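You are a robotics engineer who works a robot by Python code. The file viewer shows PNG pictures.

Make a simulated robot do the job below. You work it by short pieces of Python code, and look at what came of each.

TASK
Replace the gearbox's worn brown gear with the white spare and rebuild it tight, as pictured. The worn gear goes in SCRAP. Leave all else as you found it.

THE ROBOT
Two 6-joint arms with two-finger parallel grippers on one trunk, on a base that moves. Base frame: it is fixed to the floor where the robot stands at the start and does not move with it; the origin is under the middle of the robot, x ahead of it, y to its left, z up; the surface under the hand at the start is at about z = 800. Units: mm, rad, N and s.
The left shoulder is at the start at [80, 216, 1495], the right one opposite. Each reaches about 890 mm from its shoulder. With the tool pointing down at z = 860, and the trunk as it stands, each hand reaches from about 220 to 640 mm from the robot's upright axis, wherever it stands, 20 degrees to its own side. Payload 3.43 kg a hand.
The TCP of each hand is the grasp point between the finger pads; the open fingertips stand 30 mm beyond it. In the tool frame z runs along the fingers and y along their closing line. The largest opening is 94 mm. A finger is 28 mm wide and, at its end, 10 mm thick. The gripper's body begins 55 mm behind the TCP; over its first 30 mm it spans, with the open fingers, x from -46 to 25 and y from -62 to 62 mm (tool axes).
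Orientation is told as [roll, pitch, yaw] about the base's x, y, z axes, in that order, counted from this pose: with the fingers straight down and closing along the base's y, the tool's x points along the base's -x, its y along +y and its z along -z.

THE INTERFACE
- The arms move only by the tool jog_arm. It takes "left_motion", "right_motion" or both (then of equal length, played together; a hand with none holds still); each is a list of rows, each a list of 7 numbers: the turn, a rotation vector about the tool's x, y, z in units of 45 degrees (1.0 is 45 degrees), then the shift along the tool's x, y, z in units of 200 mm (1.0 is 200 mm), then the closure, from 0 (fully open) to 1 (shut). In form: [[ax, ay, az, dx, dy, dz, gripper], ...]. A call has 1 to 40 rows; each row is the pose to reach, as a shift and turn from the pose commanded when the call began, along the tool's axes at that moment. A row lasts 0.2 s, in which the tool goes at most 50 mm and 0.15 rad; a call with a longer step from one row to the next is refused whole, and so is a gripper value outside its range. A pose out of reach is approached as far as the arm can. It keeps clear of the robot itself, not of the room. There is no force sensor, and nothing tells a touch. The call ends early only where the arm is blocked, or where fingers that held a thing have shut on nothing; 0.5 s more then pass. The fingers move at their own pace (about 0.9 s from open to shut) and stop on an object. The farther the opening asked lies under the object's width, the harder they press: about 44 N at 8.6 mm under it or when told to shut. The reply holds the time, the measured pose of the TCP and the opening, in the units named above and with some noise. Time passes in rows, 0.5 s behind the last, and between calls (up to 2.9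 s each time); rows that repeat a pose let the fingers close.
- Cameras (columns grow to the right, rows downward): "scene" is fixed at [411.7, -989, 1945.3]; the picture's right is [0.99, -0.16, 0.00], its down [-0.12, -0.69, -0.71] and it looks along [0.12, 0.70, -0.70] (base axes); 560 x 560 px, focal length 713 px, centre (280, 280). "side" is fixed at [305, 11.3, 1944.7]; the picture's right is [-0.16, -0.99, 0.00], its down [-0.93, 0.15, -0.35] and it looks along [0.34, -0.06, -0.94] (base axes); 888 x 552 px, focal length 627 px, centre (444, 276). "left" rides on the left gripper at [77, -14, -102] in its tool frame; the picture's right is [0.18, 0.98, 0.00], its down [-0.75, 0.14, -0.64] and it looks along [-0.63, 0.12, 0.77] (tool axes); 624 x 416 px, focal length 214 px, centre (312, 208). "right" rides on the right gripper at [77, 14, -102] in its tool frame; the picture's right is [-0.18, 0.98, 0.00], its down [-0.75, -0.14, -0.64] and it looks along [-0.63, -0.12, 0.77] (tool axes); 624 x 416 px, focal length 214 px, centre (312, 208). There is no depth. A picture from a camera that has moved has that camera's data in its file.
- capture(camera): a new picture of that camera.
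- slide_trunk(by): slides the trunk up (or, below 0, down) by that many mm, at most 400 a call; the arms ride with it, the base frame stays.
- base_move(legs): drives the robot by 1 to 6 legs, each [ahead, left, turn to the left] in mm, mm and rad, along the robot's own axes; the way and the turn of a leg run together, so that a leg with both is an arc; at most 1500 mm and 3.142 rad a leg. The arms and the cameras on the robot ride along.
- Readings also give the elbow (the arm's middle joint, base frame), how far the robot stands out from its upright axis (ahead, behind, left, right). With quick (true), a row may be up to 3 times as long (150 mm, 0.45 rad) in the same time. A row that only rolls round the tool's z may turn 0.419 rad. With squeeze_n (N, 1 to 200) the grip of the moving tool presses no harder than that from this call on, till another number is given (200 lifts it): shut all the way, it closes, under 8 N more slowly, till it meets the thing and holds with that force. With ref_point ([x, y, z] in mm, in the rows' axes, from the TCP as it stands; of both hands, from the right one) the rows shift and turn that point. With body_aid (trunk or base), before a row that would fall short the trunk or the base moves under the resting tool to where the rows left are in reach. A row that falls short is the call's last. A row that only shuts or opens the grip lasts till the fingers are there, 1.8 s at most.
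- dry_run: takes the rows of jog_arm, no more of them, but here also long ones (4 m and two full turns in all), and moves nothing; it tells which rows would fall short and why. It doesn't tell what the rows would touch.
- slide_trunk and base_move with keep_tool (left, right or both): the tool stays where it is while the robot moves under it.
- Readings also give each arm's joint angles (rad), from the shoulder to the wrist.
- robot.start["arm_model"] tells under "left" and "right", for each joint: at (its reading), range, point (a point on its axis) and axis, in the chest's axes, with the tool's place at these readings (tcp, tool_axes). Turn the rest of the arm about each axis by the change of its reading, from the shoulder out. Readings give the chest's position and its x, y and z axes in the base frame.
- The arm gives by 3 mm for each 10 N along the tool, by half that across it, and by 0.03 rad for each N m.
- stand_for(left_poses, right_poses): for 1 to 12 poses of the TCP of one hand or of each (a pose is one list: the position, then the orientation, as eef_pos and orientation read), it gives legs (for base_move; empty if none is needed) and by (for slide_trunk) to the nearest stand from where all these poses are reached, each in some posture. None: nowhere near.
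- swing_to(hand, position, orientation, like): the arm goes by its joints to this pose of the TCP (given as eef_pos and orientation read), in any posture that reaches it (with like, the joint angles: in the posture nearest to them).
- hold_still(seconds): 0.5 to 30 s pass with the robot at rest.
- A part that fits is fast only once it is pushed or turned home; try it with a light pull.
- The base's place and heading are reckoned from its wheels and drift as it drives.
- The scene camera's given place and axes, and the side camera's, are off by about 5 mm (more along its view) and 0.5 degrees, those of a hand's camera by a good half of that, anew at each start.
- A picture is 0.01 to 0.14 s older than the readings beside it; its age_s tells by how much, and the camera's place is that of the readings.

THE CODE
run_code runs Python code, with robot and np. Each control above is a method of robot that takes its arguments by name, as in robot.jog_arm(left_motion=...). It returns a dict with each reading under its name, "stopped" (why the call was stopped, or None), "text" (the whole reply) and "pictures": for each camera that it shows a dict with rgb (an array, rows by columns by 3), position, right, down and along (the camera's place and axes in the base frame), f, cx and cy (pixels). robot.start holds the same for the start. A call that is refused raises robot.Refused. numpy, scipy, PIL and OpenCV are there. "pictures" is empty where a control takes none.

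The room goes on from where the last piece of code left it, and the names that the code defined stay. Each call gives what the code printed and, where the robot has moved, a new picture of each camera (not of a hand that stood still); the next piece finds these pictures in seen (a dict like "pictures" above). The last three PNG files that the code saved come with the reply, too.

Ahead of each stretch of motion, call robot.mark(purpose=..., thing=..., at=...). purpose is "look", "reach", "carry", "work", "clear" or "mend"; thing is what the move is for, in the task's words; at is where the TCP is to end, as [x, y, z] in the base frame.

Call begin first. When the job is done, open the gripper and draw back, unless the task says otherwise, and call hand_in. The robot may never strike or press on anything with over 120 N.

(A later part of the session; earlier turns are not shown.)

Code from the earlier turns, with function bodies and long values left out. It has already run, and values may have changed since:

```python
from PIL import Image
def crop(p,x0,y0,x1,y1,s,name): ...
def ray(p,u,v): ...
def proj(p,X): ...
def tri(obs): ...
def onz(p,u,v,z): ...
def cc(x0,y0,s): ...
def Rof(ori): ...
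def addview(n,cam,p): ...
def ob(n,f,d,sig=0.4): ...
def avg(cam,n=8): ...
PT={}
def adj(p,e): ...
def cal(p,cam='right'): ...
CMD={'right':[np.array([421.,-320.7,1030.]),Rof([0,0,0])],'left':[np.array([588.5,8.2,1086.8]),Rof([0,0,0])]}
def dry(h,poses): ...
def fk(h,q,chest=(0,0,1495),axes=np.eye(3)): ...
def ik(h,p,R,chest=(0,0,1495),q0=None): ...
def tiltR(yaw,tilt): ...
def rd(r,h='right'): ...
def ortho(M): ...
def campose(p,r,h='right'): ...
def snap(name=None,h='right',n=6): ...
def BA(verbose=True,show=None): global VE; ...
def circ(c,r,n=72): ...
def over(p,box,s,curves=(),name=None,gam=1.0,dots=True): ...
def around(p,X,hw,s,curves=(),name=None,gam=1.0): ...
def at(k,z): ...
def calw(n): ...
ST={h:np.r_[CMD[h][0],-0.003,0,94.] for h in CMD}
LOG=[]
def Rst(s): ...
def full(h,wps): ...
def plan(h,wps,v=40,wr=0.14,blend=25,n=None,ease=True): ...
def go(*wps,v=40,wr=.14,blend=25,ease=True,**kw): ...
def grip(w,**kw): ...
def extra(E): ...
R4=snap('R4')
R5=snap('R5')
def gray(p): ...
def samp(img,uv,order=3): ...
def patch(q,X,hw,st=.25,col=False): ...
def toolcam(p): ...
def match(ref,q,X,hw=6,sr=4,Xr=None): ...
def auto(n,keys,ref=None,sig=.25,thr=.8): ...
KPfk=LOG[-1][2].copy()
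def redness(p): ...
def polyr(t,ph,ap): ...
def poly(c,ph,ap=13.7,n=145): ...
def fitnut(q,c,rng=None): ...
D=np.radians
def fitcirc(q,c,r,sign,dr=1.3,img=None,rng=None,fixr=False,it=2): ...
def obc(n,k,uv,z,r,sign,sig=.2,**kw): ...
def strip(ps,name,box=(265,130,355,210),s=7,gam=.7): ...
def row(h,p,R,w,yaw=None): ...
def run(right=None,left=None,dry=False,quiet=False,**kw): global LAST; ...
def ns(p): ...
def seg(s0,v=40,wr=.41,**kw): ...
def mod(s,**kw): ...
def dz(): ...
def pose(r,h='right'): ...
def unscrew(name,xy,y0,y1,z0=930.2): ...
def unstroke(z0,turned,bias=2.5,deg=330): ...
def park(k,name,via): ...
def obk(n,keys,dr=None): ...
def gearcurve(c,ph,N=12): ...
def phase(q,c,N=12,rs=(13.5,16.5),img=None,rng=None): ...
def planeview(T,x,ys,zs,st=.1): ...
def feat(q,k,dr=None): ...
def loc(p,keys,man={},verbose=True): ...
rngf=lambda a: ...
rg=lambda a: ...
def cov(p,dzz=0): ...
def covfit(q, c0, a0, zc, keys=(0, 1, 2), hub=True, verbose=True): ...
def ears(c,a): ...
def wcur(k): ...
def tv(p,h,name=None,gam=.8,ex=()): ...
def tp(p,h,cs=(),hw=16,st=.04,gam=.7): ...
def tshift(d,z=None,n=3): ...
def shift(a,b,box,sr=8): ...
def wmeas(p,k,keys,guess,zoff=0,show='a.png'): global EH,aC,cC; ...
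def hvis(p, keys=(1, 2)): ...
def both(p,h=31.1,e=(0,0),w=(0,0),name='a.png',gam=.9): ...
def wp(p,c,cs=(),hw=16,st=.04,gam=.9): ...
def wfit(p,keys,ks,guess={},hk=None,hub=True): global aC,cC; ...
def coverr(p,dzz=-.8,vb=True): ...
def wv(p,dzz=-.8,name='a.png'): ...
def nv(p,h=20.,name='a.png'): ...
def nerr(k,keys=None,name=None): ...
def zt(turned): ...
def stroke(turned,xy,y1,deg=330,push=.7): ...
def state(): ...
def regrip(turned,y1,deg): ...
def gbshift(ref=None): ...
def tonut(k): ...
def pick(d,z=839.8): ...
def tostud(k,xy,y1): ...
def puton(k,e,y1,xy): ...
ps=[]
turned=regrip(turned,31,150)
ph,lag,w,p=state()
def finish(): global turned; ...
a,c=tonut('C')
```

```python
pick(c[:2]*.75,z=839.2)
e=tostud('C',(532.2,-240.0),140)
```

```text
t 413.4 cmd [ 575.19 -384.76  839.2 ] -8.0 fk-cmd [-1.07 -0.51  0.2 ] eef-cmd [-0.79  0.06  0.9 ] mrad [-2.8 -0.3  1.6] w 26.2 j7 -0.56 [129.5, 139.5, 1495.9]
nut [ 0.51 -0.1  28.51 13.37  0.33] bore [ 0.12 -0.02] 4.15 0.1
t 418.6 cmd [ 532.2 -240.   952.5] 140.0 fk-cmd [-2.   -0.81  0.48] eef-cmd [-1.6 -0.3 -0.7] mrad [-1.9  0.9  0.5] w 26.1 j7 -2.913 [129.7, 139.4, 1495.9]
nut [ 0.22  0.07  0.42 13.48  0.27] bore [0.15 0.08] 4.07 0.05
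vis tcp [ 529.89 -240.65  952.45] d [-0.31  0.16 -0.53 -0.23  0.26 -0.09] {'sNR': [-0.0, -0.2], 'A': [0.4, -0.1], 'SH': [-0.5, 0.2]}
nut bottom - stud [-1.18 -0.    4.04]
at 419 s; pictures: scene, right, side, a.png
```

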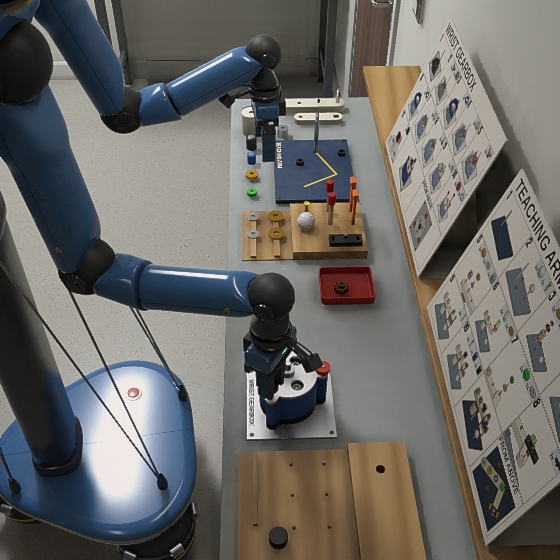

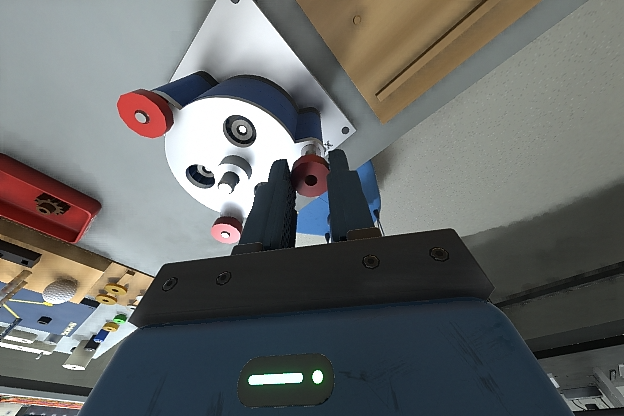

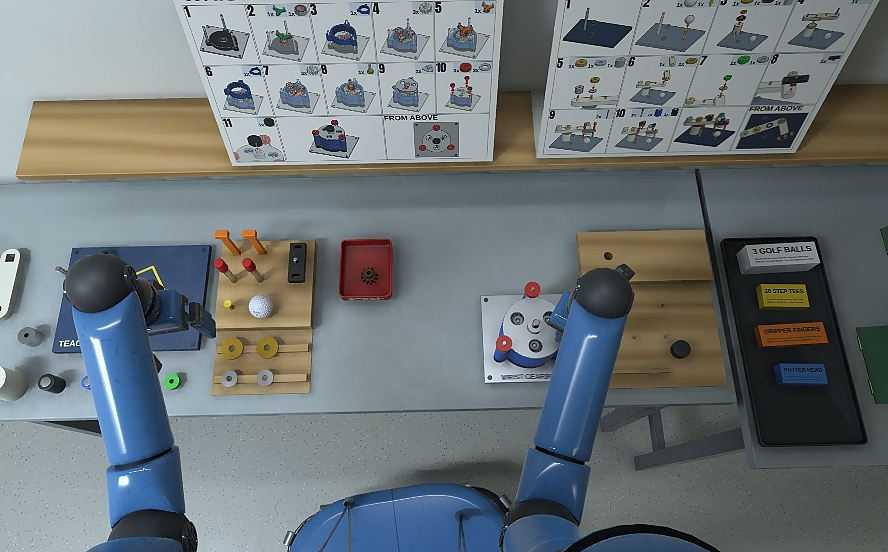

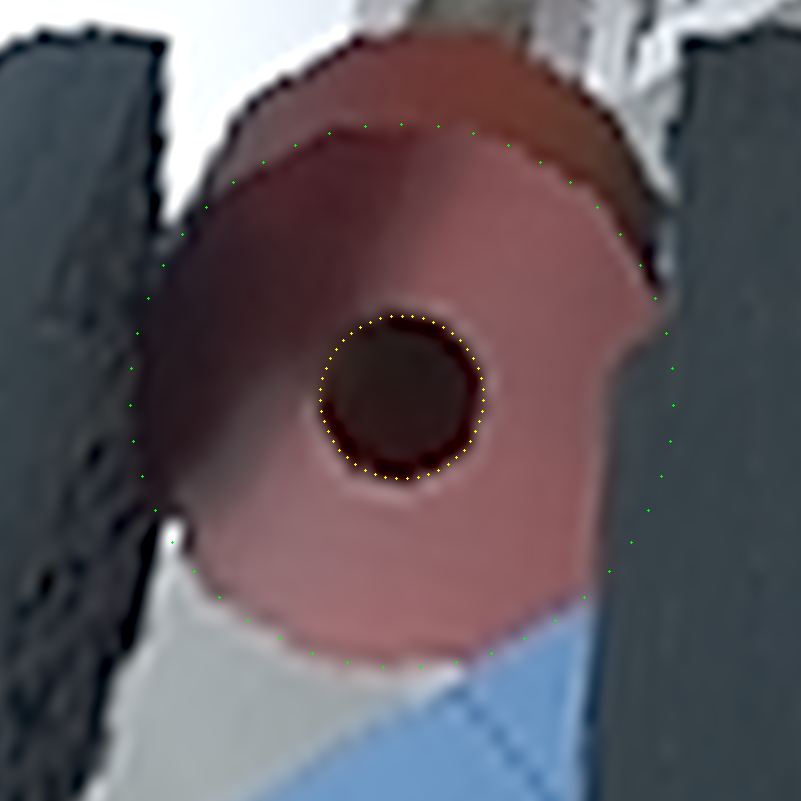

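```python
puton('C',e*1.4,140,(531.8,-240.8))
```

```text
t 420.1 cmd [ 533.03 -240.    943.  ] 140.0 fk-cmd [-1.66 -1.41 -0.74] eef-cmd [-0.13 -0.7  -1.4 ] mrad [-1.   2.7 -1.4] w 26.1 j7 -2.911 [129.5, 139.6, 1495.9]
nut [ 0.29  0.08  0.58 13.5   0.23] bore [0.18 0.02] 4.12 0.09
vis tcp [ 531.37 -241.3   942.62] d [ 0.01  0.1   0.36 -0.36  0.06  0.37] {'sNR': [0.1, -0.3], 'A': [0.2, -0.1], 'SH': [-0.5, 0.5]}
nut bottom - stud [ 0.31 -0.61 -5.79]
t 421.3 cmd [ 533.03 -240.    933.2 ] 140.0 fk-cmd [-1.25 -1.52  2.35] eef-cmd [-0.13 -0.5   2.6 ] mrad [ 2.1  0.  -0.9] w 26.1 j7 -2.913 [129.9, 139.9, 1494.4]
nut [ 0.32  0.11  0.86 13.52  0.24] bore [0.39 0.07] 4.14 0.09
vis tcp [ 531.03 -241.07  935.68] d [-0.75  0.45  0.13 -0.38  0.16  0.5 ] {'sNR': [0.2, -0.4], 'A': [0.3, -0.0], 'B': [-0.1, 0.0], 'SH': [-0.4, 0.3]}
nut bottom - stud [  0.18  -0.44 -12.73]
t 425.1 cmd [ 531.8  -240.8   932.05] -190.0 fk-cmd [-0.95 -1.08  1.77] eef-cmd [-0.6   0.1   2.25] mrad [-0.6 -0.8  1.5] w 26.1 j7 2.843 [130.1, 140.4, 1494.3]
nut [ 0.19  0.01 29.92 13.49  0.21] bore [0.16 0.11] 4.16 0.1
vis tcp [ 530.46 -239.95  934.54] d [-0.4   1.94  0.72  0.17 -0.48  1.66] {'A': [-0.3, 0.1], 'SH': [0.3, -0.0]}
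nut bottom - stud [ -0.44   0.78 -13.87]
at 425 s; pictures: scene, right, side, a.png
```

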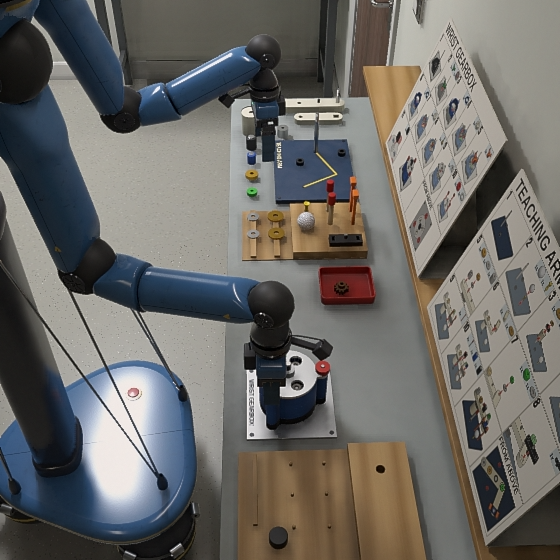

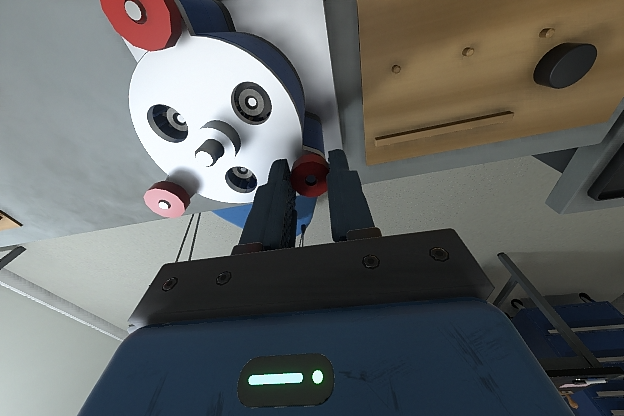

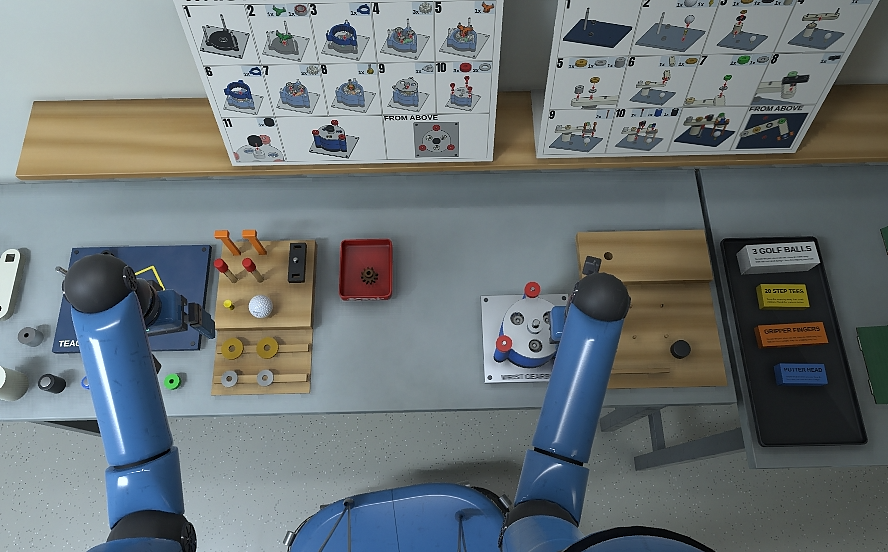

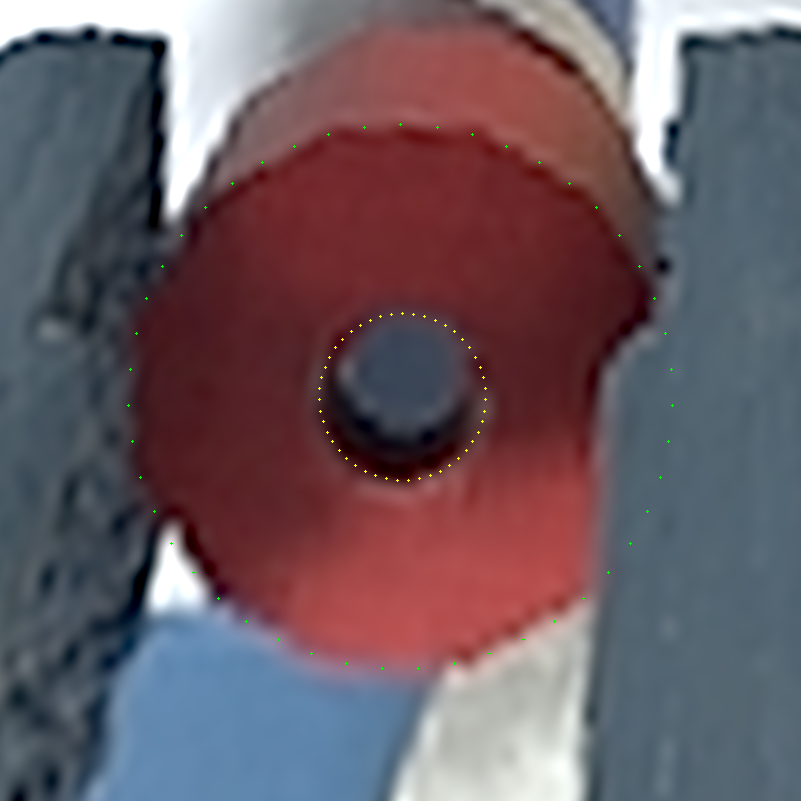

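```python
turned=330;ps=[]
for i in range(3):
    turned=stroke(turned,(531.8,-240.8),140);ps.append(state()[3])
turned=regrip(turned,20,155);ph,lag,w,p=state();ps.append(p)
Image.fromarray(np.hstack([tp(p,20,hw=20,st=.1) for p in ps])).save('b.png')
finish()
```

```text
t 433.8 cmd [ 531.8  -240.8   932.31] -190.0 fk-cmd [-2.03 -0.53 -0.25] eef-cmd [ 0.    0.4  -1.11] mrad [-1.  -1.7 -3.5] w 26.1 j7 2.848 [130.8, 139.1, 1494.7]
   phase -1.5 lag -3.5 w 26.1 [-0.08  0.01]
t 442.5 cmd [ 531.8  -240.8   931.16] -190.0 fk-cmd [-0.81 -0.39  1.7 ] eef-cmd [-0.1   0.5   0.34] mrad [-1.9  0.9 -2.8] w 26.1 j7 2.85 [130.0, 139.0, 1495.4]
   phase -1.7 lag -2.8 w 26.1 [0.85 0.09]
t 451.4 cmd [ 531.8  -240.8   930.02] -190.0 fk-cmd [-1.15 -1.11 -0.03] eef-cmd [ 0.    0.5  -0.42] mrad [ 2.5 -1.3 -2.2] w 25.9 j7 2.845 [130.7, 139.6, 1494.6]
   phase 1.1 lag -2.2 w 25.9 [-0.33 -0.06]
t 458.2 cmd [ 531.8 -240.8  930. ] -135.0 fk-cmd [-1.25  0.19  0.15] eef-cmd [ 1.4  0.4 -0.3] mrad [ 0.7 -4.9  9.9] w 25.9 j7 1.876 [131.6, 138.2, 1494.9]
   phase -0.9 lag 9.9 w 25.9 [-0.67 -0.01]
t 459.2 cmd [ 531.8 -240.8  930. ] -151.0 fk-cmd [-1.59 -1.21 -0.09] eef-cmd [-1.3  0.3 -0.9] mrad [ 3.3 -4.  11.4] w 26.6 j7 2.149 [129.4, 138.7, 1494.2]
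   phase -7.7 lag 11.4 w 26.6 [ 0.71 -0.11]
turned 1491 slip 6.8
t 460.2 cmd [ 531.8 -240.8  930. ] -167.0 fk-cmd [-2.58 -1.17 -0.33] eef-cmd [-1.3 -0.1 -1.2] mrad [5.3 4.  3.4] w 26.2 j7 2.436 [129.5, 138.8, 1494.2]
   phase 4.5 lag 3.4 w 26.2 [ 1.88 -0.17]
turned 1507 slip 17.7
at 460 s; pictures: scene, right, side, b.png, a.png
```

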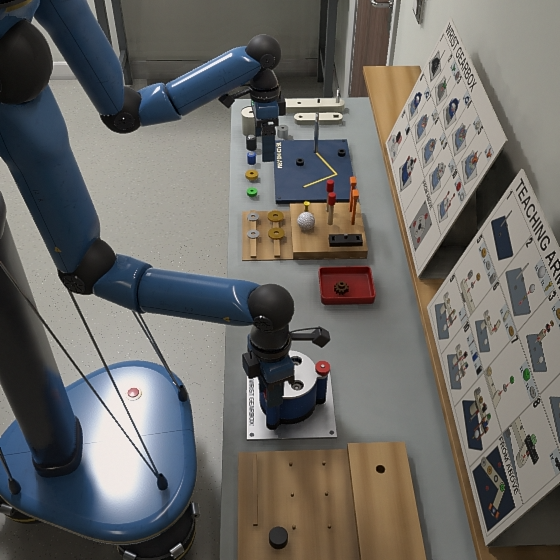

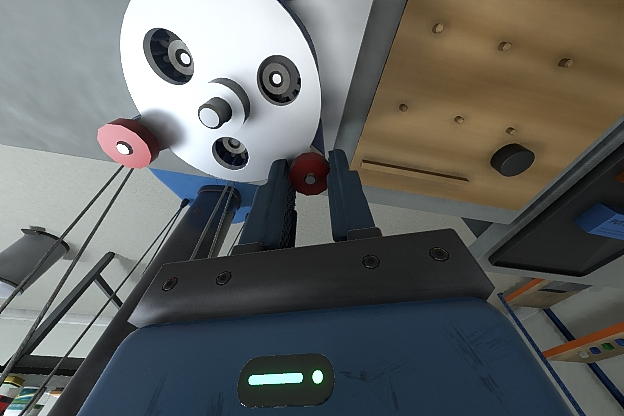

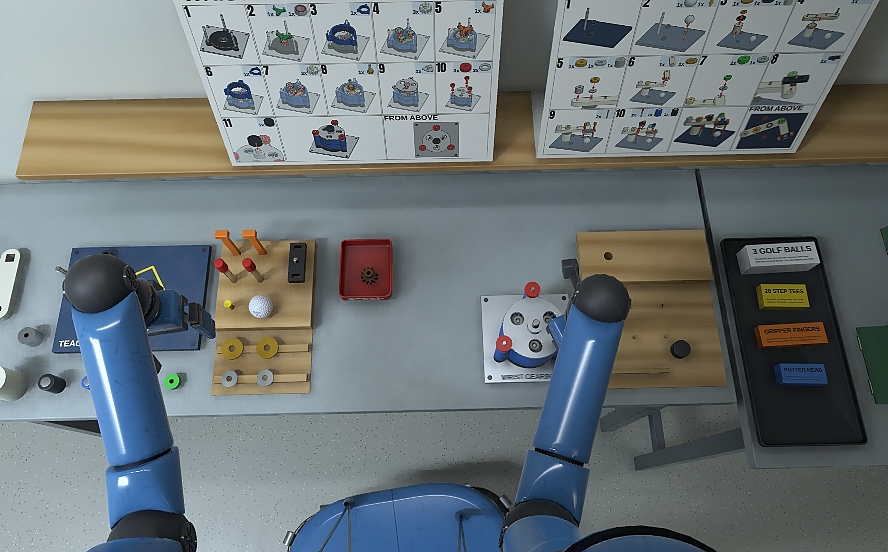

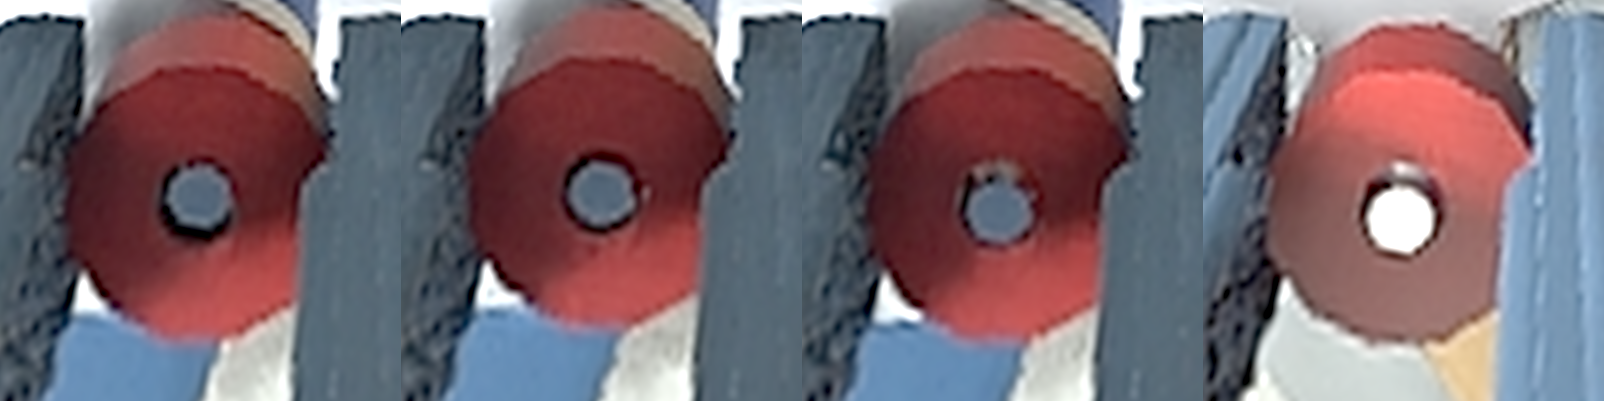

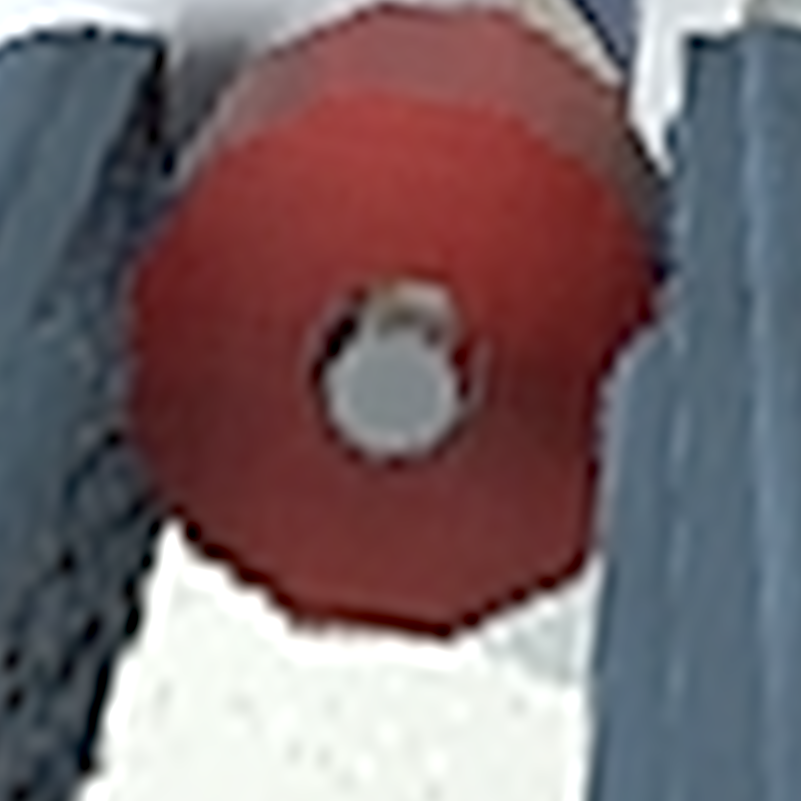

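```python
robot.mark(purpose='clear',thing='red nut',at=[531.8,-240.8,965])
grip(42)
robot.mark(purpose='reach',thing='black knob',at=[506,-465,835.5])
go(dict(z=965,yaw=D(-158)),dict(p=(512,-410,965),yaw=D(-40)),dict(p=(506,-465,900),yaw=0),dict(z=840),blend=20)
K0=snap(n=10)
for i,l in enumerate(LOG[:12]):
    r_=l[4]
    if l[0]=='right': print(i,r_['time'],l[1],r_['right_gripper_width'],l[2])
for n_ in ['R2','R3','R4','R5','R6','R7','R8']: print(n_,globals()[n_]['tcp'])
hK=14.8+K0['tcp'][2]-KPfk[2];print(KPfk,hK)
Image.fromarray(np.hstack([tp(K0,hK,[((0,0),15.5)],hw=20,st=.05,gam=.5),tp(R5,14.8,[((0,0),15.5)],hw=20,st=.05,gam=.5)])).save('a.png')
```

```text
t 461.2 cmd [ 531.8 -240.8  930. ] -167.0 fk-cmd [-1.77 -2.4   0.76] eef-cmd [-0.6 -2.  -0.1] mrad [ 4.8  3.1 -0.6] w 42.4 j7 2.438 [129.7, 138.2, 1494.2]
t 466.6 cmd [ 506. -465.  840.] 0.0 fk-cmd [-1.32 -2.25  0.26] eef-cmd [ 0.2 -0.7 -0.7] mrad [-0.1 -0.  -0.7] w 42.4 j7 -0.92 [129.6, 138.2, 1494.2]
0 6.2 [ 569.5  -189.27  972.      0.      0.     50.  ] 51.7 [ 568.83 -190.03  972.81]
2 7.4 [ 571.3 -189.6  942.     0.     0.    50. ] 51.7 [ 570.67 -190.65  942.79]
3 8.4 [ 571.3 -189.6  942.     0.     0.     0. ] 30.8 [ 571.1  -190.02  942.45]
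4 9.7 [ 571.3 -189.6  950.     0.     0.     0. ] 30.8 [ 571.54 -189.4   950.34]
5 10.9 [ 571.3 -189.6  959.     0.     0.     0. ] 30.8 [ 570.   -190.44  959.75]
6 12.0 [ 571.3 -189.6  975.     0.     0.     0. ] 30.8 [ 570.54 -190.59  975.05]
7 15.4 [ 506. -465.  841.    0.    0.    0.] 30.8 [ 504.41 -462.98  841.67]
8 16.3 [ 506.  -465.   835.2    0.     0.     0. ] 30.8 [ 504.73 -463.3   835.46]
9 17.3 [ 506.  -465.   835.2    0.     0.    42. ] 41.7 [ 505.27 -464.01  835.66]
10 22.3 [ 531.8  -240.97  945.     -3.02    0.     42.  ] 41.7 [ 530.92 -240.14  945.65]
11 23.3 [ 531.5  -241.3   930.3    -3.02    0.     38.  ] 38.6 [ 531.54 -240.89  930.83]
R2 [ 568.83 -190.03  972.81]
R3 [ 570.67 -190.65  942.79]
R4 [ 571.1  -190.02  942.45]
R5 [ 571.54 -189.4   950.34]
R6 [ 570.   -190.44  959.75]
R7 [ 570.54 -190.59  975.05]
R8 [ 504.41 -462.98  841.67]
[ 504.73 -463.3   835.46] 19.602407858459287
at 467 s; pictures: scene, right, side, a.png
```

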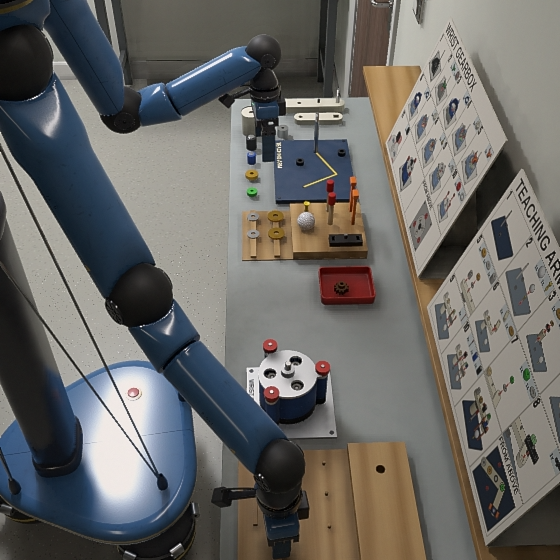

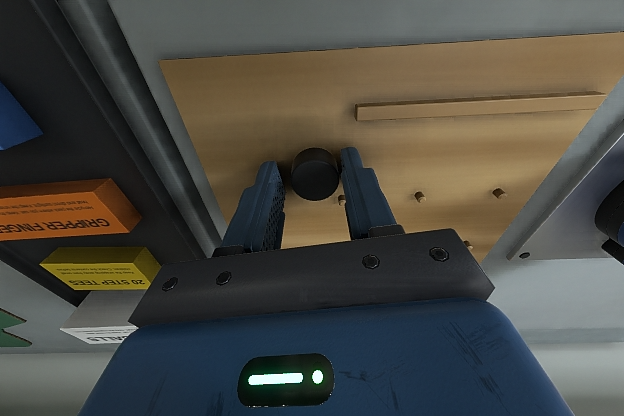

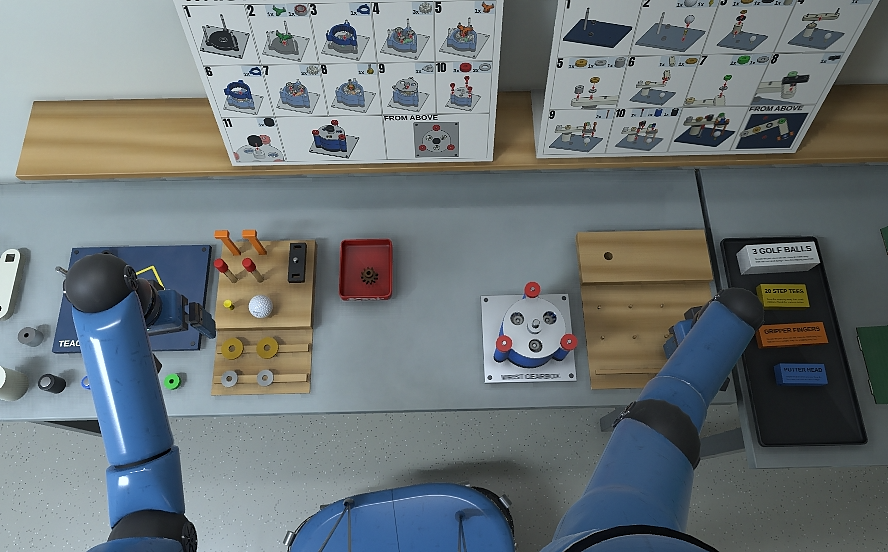

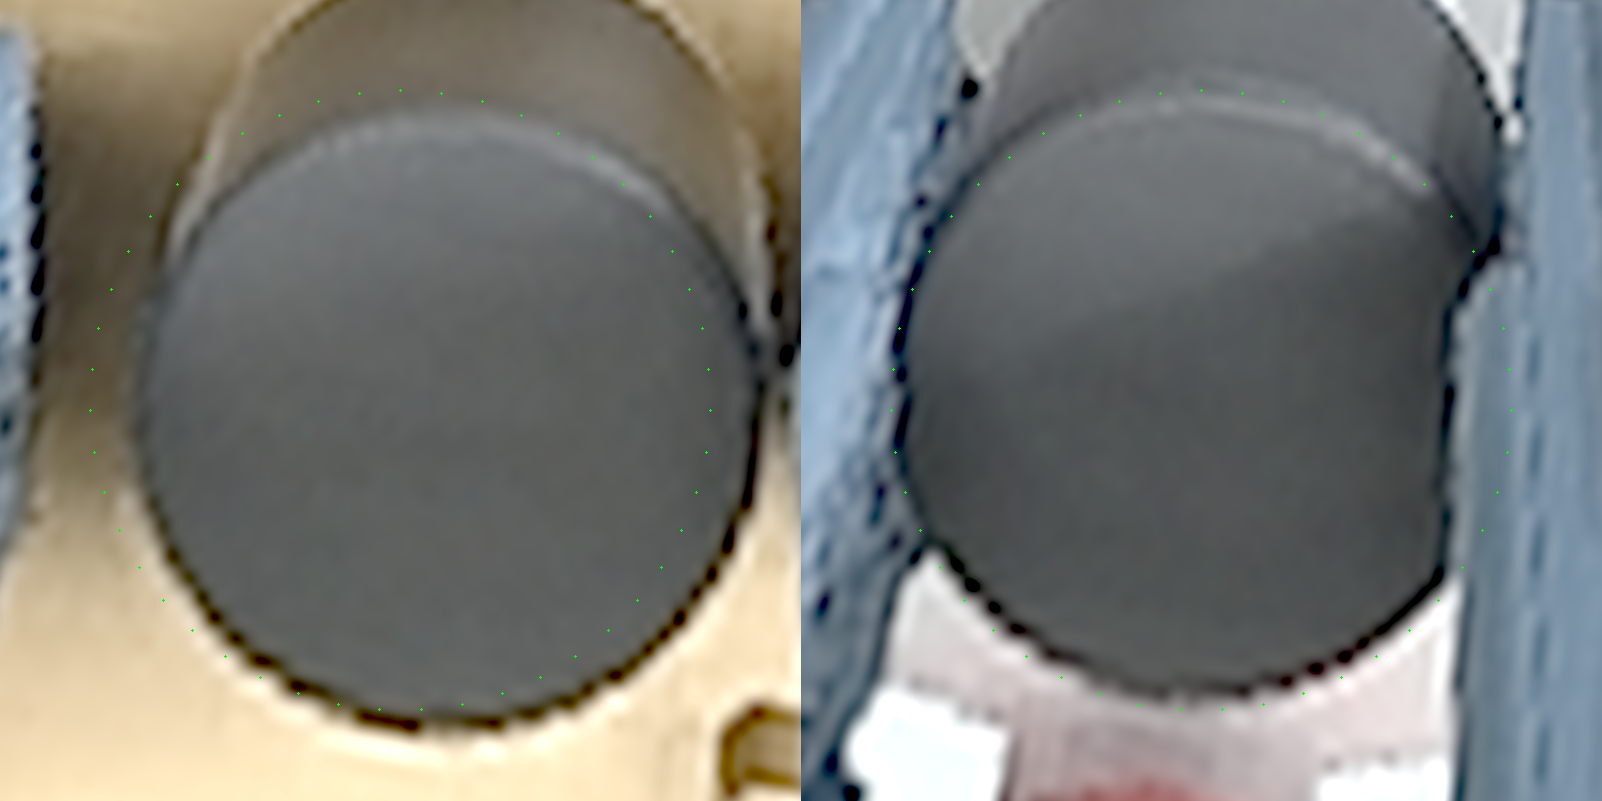

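```python
def kfit(p,h=14.8):
    c,r_,e=fitcirc(toolcam(p),np.array([0.3,0,h]),15.5,1,dr=2.5,rng=lambda t:(t>D(130))&(t<D(235)),fixr=True,it=3);return c[:2],e
s=ST['right'].copy();s[:2]+=(CMD['right'][1]@np.r_[-.9,2.0,0])[:2];s[2]=835.3
run([(s+ST['right'])/2,s,mod(s,w=0)]);K1=snap();print(kfit(K1),kfit(R5),kfit(R4))
robot.mark(purpose='carry',thing='black knob',at=[571.3,-189.8,942])
go(dict(z=915),dict(p=(520,-400,975)),dict(p=(571.7,-189.8,975)),dict(z=958),v=30,blend=25)
def kerr(name='a.png'):
    p=snap(n=10);c,e=kfit(p);z=loc(p,['sNL','sNR','hole','B','C']);e=(z['tcp']+z['R']@np.r_[c,32])-PT['SH'];print('knob in tool',c,'bottom - shaft top',e)
    Image.fromarray(np.hstack([tp(p,14.8,[(c,15.5)],hw=28,st=.07,gam=.5),tp(R4,14.8,[(kfit(R4)[0],15.5)],hw=28,st=.07,gam=.5)])).save(name);return e,p
z=loc(R4,['sNL','sNR','hole','B','C']);print('as found',(z['tcp']+z['R']@np.r_[kfit(R4)[0],32])-PT['SH'])
e,K2=kerr()
```

```text
t 468.2 cmd [ 506.9 -463.   835.3] 0.0 fk-cmd [-1.77 -0.82 -0.08] eef-cmd [-1.   1.1 -0.2] mrad [ 1.5  1.2 -0.7] w 30.7 j7 -0.915 [129.6, 138.3, 1494.2]
(array([-1.4 , -0.16]), np.float64(0.054534673063209915)) (array([ 0.18, -0.03]), np.float64(0.06450529438524555)) (array([ 0.17, -0.07]), np.float64(0.05100644772691254))
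t 471.8 cmd [ 571.7 -189.8  958. ] 0.0 fk-cmd [-1.64 -0.2  -0.44] eef-cmd [-1.5  1.1 -0.8] mrad [ 2.6  2.3 -0.3] w 30.7 j7 -0.302 [129.6, 138.2, 1494.2]
vis tcp [ 571.57 -190.74  942.76] d [ 0.48 -0.73  0.3  -0.51 -0.78 -0.62] {'sNL': [0.1, 0.1], 'sNR': [-0.2, 0.2], 'hole': [-0.1, 0.2], 'B': [-0.0, 0.1], 'C': [0.1, -0.3]}
as found [  0.99  -0.16 -11.83]
vis tcp [ 570.27 -189.99  957.76] d [ 0.21  0.01  0.21 -0.45 -0.37 -0.2 ] {'sNL': [0.0, -0.0], 'sNR': [-0.2, 0.2], 'hole': [-0.0, 0.1], 'B': [0.0, 0.1], 'C': [0.1, -0.2]}
knob in tool [-1.43 -0.17] bottom - shaft top [1.23 0.47 3.18]
at 472 s; pictures: scene, right, side, a.png
```

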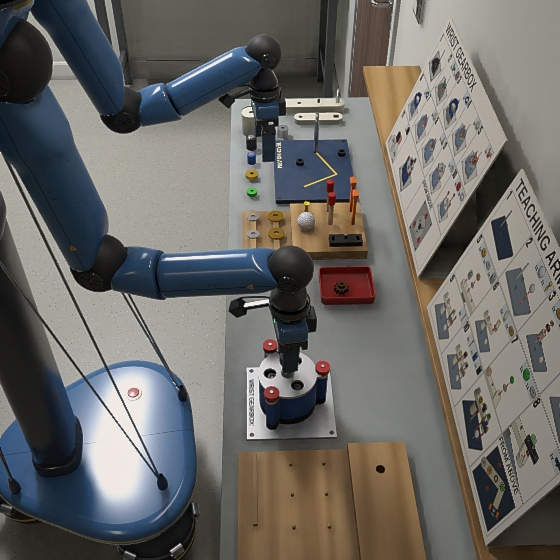

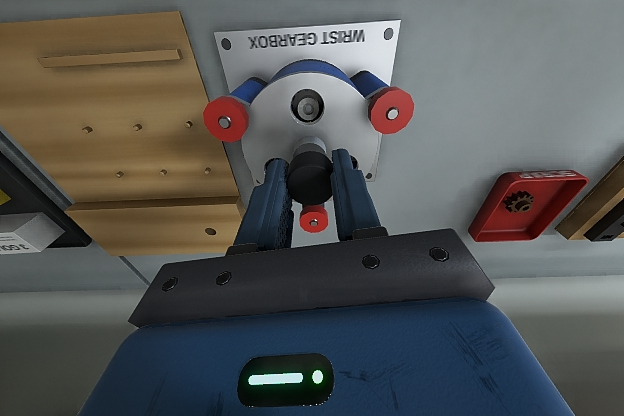

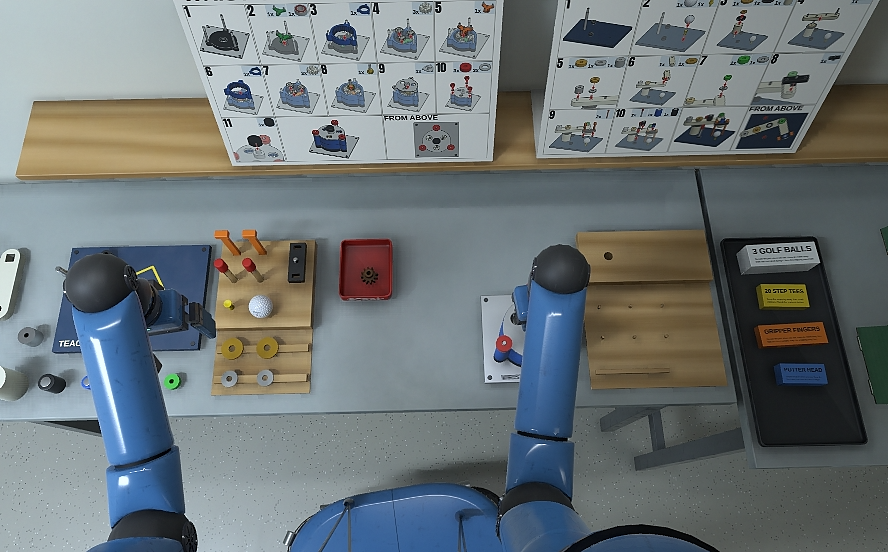

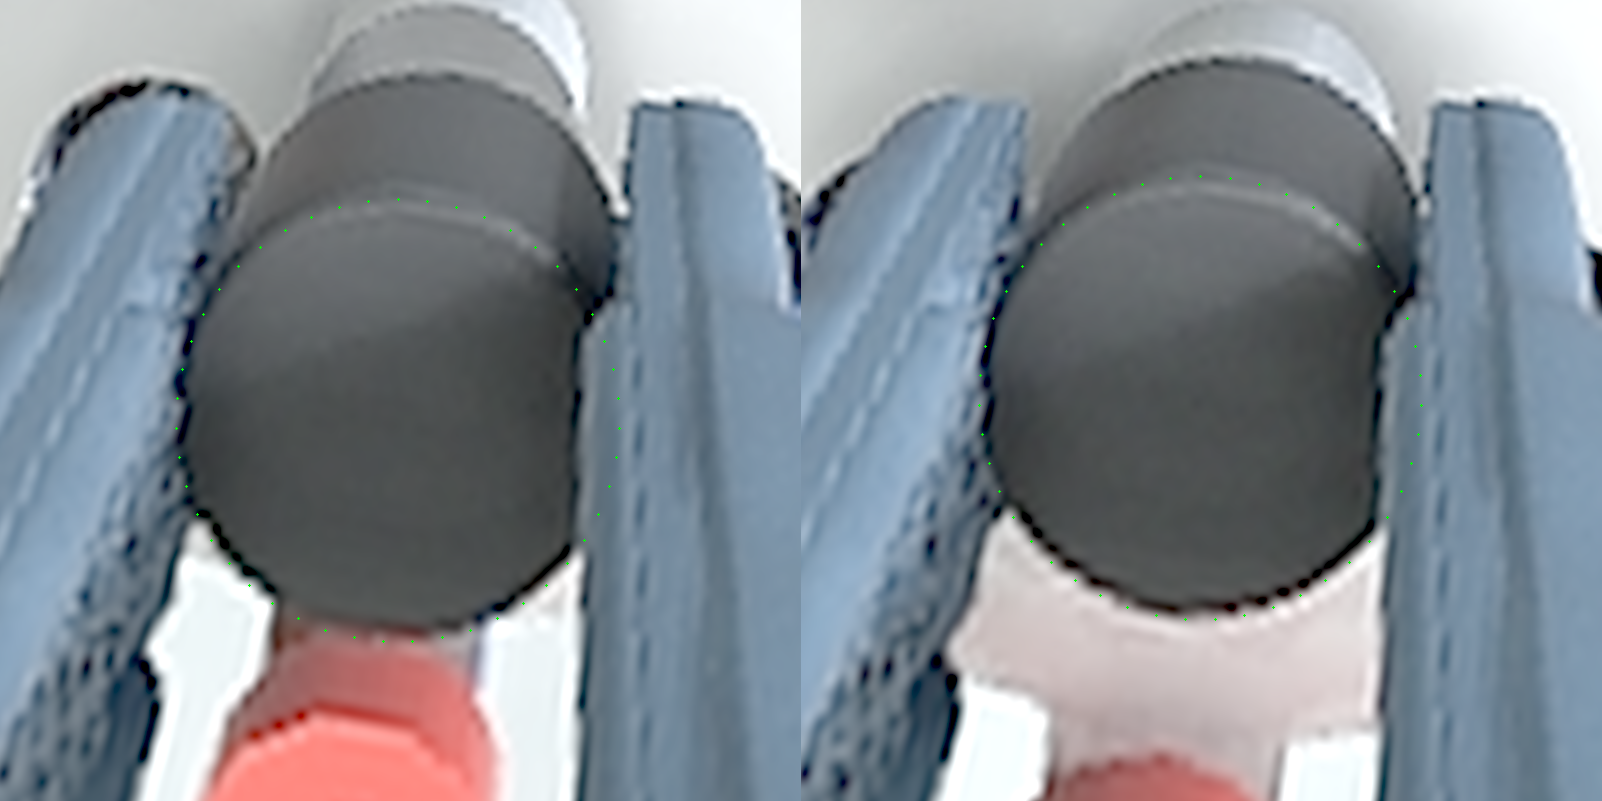

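```python
go(dict(p=(571.3,-190.3,956)),dict(z=949),v=3,blend=1);e,K3=kerr()
assert dz()<2
robot.mark(purpose='work',thing='black knob',at=[571,-190.3,942])
go(dict(p=(571.0,-190.3,937.5)),v=3);e,K4=kerr()
```

```text
t 473.5 cmd [ 571.3 -190.3  949. ] 0.0 fk-cmd [-1.96 -1.06 -0.23] eef-cmd [ 0.5 -0.8  0.3] mrad [ 2.3  1.4 -2.3] w 30.7 j7 -0.304 [129.6, 138.4, 1494.2]
vis tcp [ 569.6  -191.41  948.9 ] d [ 0.27 -0.06  0.13 -0.54 -0.33  1.12] {'sNL': [0.0, -0.1], 'sNR': [-0.2, 0.2], 'hole': [0.0, 0.3], 'B': [-0.0, 0.1], 'C': [0.1, -0.2]}
knob in tool [-1.45 -0.19] bottom - shaft top [ 0.62 -0.99 -5.69]
t 474.8 cmd [ 571.  -190.3  937.5] 0.0 fk-cmd [-0.58 -1.4   3.92] eef-cmd [-1.3 -0.1  5.3] mrad [ 1.1 -2.5 -1.4] w 30.7 j7 -0.305 [128.8, 139.0, 1494.5]
vis tcp [ 569.8  -191.6   942.18] d [-0.62  0.1   0.76 -0.83 -0.59  0.33] {'sNL': [0.0, -0.1], 'sNR': [-0.2, 0.2], 'hole': [-0.1, 0.3], 'B': [0.1, 0.1], 'C': [0.1, -0.3]}
knob in tool [-1.45 -0.2 ] bottom - shaft top [  0.94  -1.23 -12.4 ]
at 475 s; pictures: scene, right, side, a.png
```

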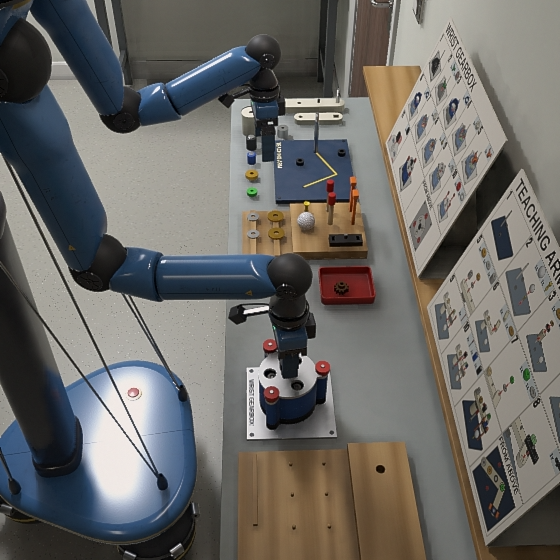

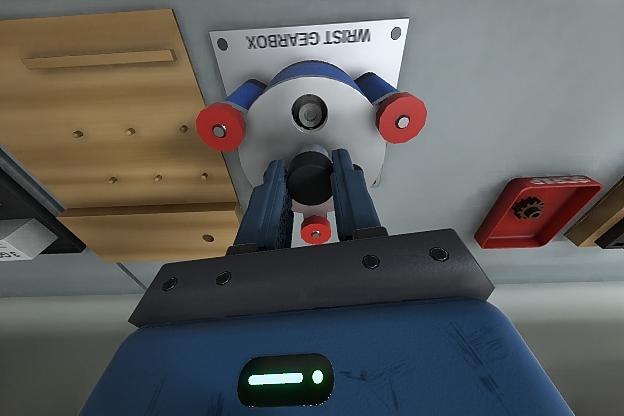

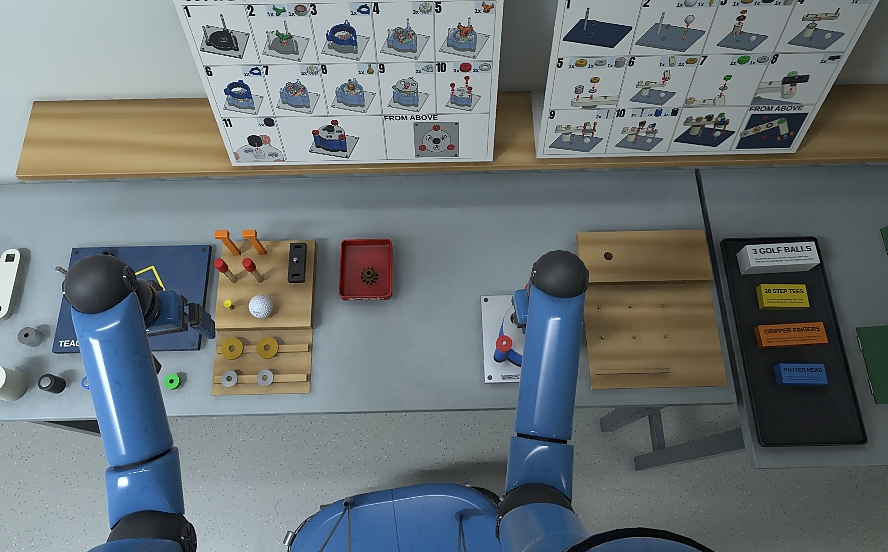

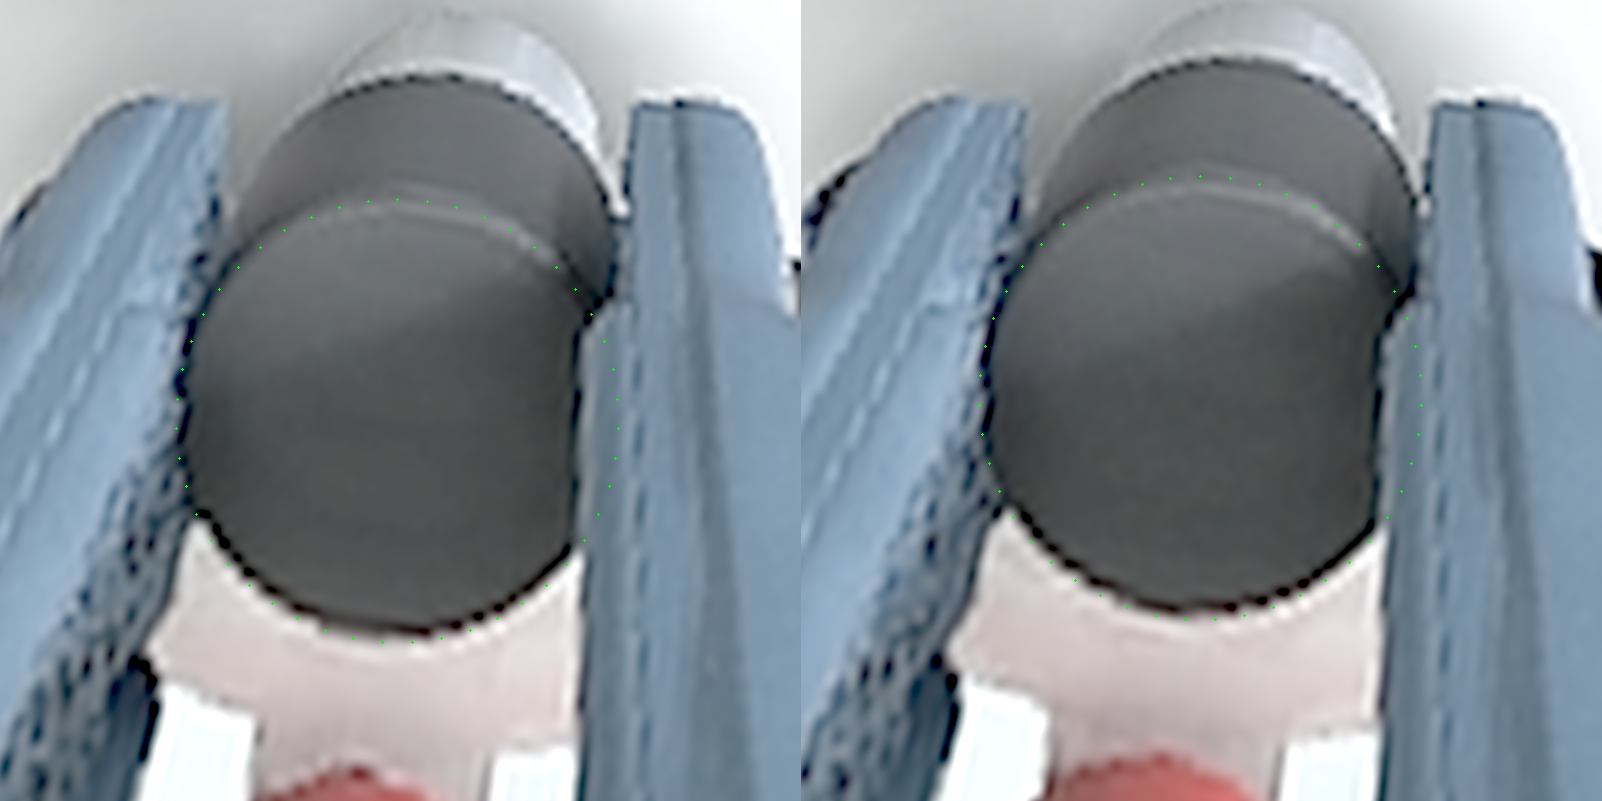

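```python
go(dict(p=(570.9,-189.7,934)),v=2.5);e,K5=kerr()
go(dict(z=944.2),v=3);e,K6=kerr()
```

```text
t 475.7 cmd [ 570.9 -189.7  934. ] 0.0 fk-cmd [-0.3  -1.26  5.94] eef-cmd [ 0.2 -0.4  6.3] mrad [ 2.3  1.4 -0.4] w 30.7 j7 -0.304 [127.7, 140.5, 1495.0]
vis tcp [ 570.21 -191.22  940.88] d [-0.39 -0.25  0.94 -0.66 -0.71 -0.11] {'sNL': [0.0, 0.2], 'sNR': [-0.3, 0.3], 'B': [0.3, -0.0], 'C': [-0.1, -0.3]}
knob in tool [-1.46 -0.2 ] bottom - shaft top [  1.25  -0.81 -13.71]
t 477.1 cmd [ 570.9 -189.7  944.2] 0.0 fk-cmd [-2.85 -0.46 -1.42] eef-cmd [-1.  -0.9 -1.4] mrad [ 2.9  3.3 -0.4] w 30.7 j7 -0.304 [130.3, 139.1, 1495.0]
vis tcp [ 569.21 -190.6   942.87] d [ 1.16 -0.44  0.08 -0.89 -1.6  -0.09] {'sNL': [0.0, 0.1], 'sNR': [-0.1, 0.2], 'hole': [-0.1, 0.4], 'B': [-0.0, -0.0], 'C': [0.1, -0.3]}
knob in tool [-1.45 -0.2 ] bottom - shaft top [  0.2   -0.17 -11.72]
at 477 s; pictures: scene, side, a.png
```

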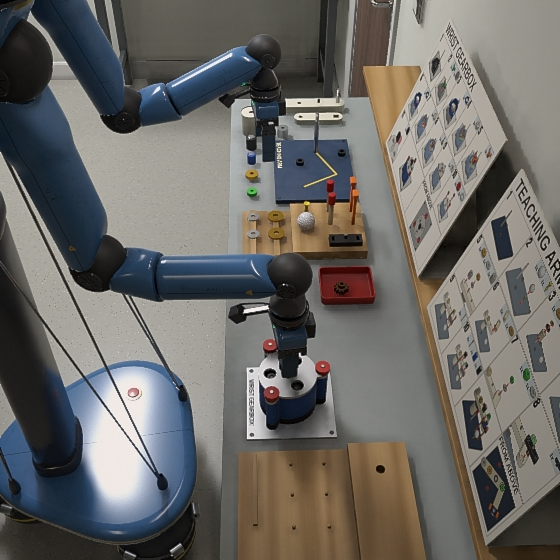

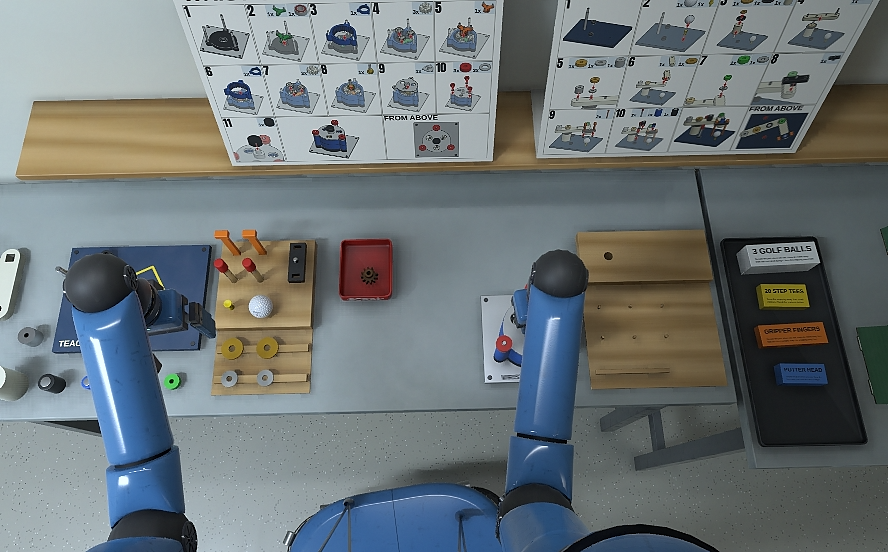

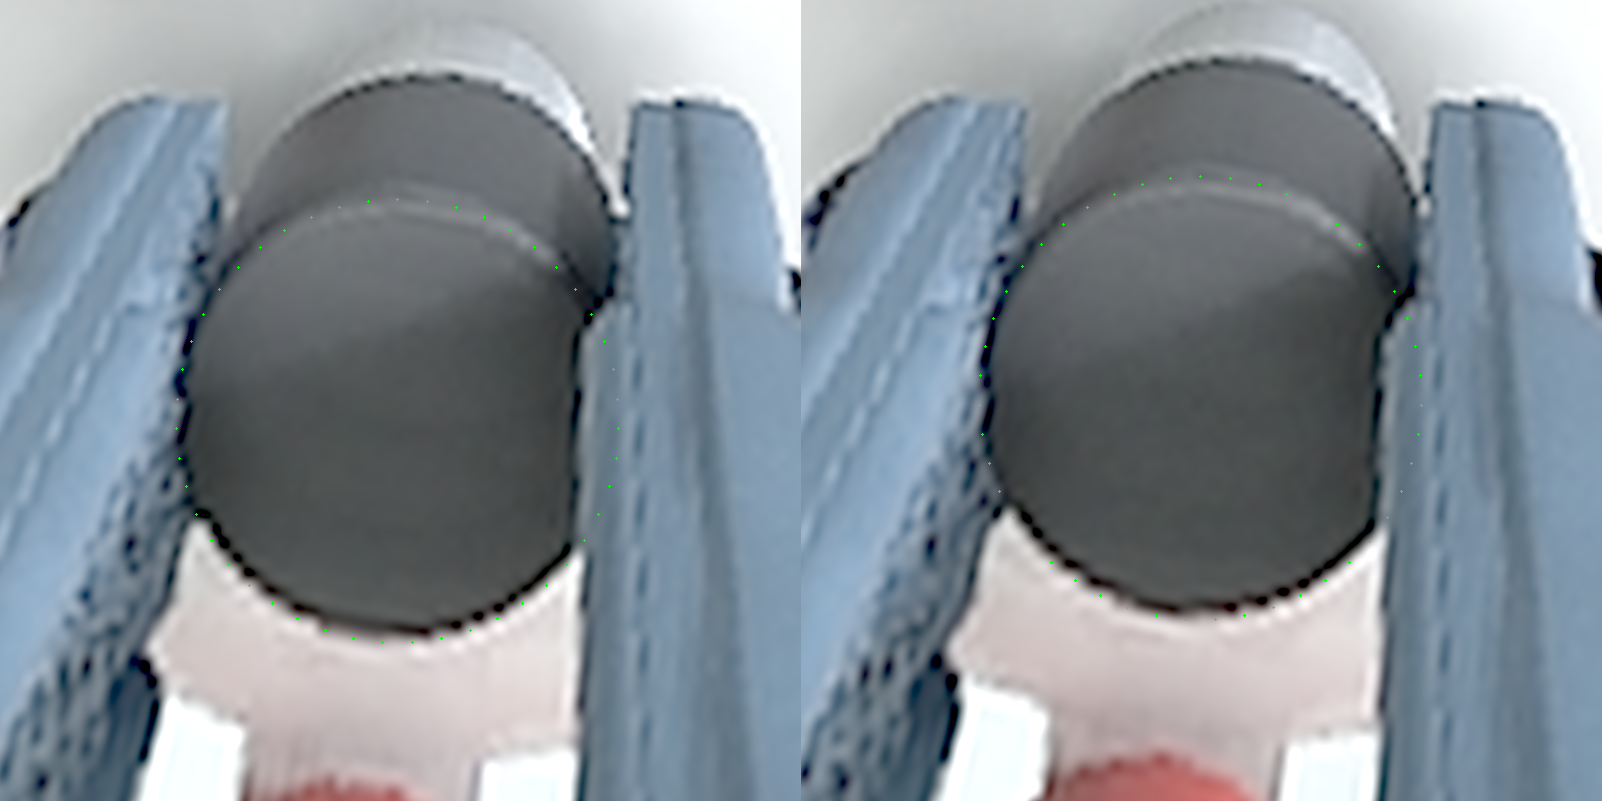

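```python
ims=[]
for p in [R4,K3,K4,K5,K6]:
    z=loc(p,['sNL','sNR','hole','B','C'],verbose=False)
    a=patch(z,np.array([550,-188,884.]),16,.1,True);a=np.clip(a/110,0,1)**.6*255;ims.append(a.astype(np.uint8))
Image.fromarray(np.hstack(ims)).save('a.png')
for p in [R4,R5,K1,K4,K6]:
    T=toolcam(p)
    c1_,r1,e1=fitcirc(T,np.array([-.5,0,14.8]),15.5,1,dr=2.5,rng=lambda t:(t>D(130))&(t<D(235)),fixr=True,it=3)
    c2_,r2,e2=fitcirc(T,np.array([-.5,0,32]),15.5,1,dr=2.5,rng=lambda t:(t<D(50))|(t>D(310)),fixr=True,it=3)
    print(c1_,c2_,round(e1,2),round(e2,2))
```

```text
[ 0.17 -0.06 14.8 ] [ 0.96  0.   32.  ] 0.06 0.1
[ 0.19 -0.03 14.8 ] [ 2.82 -0.13 32.  ] 0.06 0.4
[-1.4  -0.17 14.8 ] [-0.3  -0.06 32.  ] 0.06 0.05
[-1.46 -0.19 14.8 ] [-0.31 -0.09 32.  ] 0.05 0.1
[-1.44 -0.19 14.8 ] [-0.31 -0.05 32.  ] 0.09 0.06
at 477 s; pictures: a.png
```

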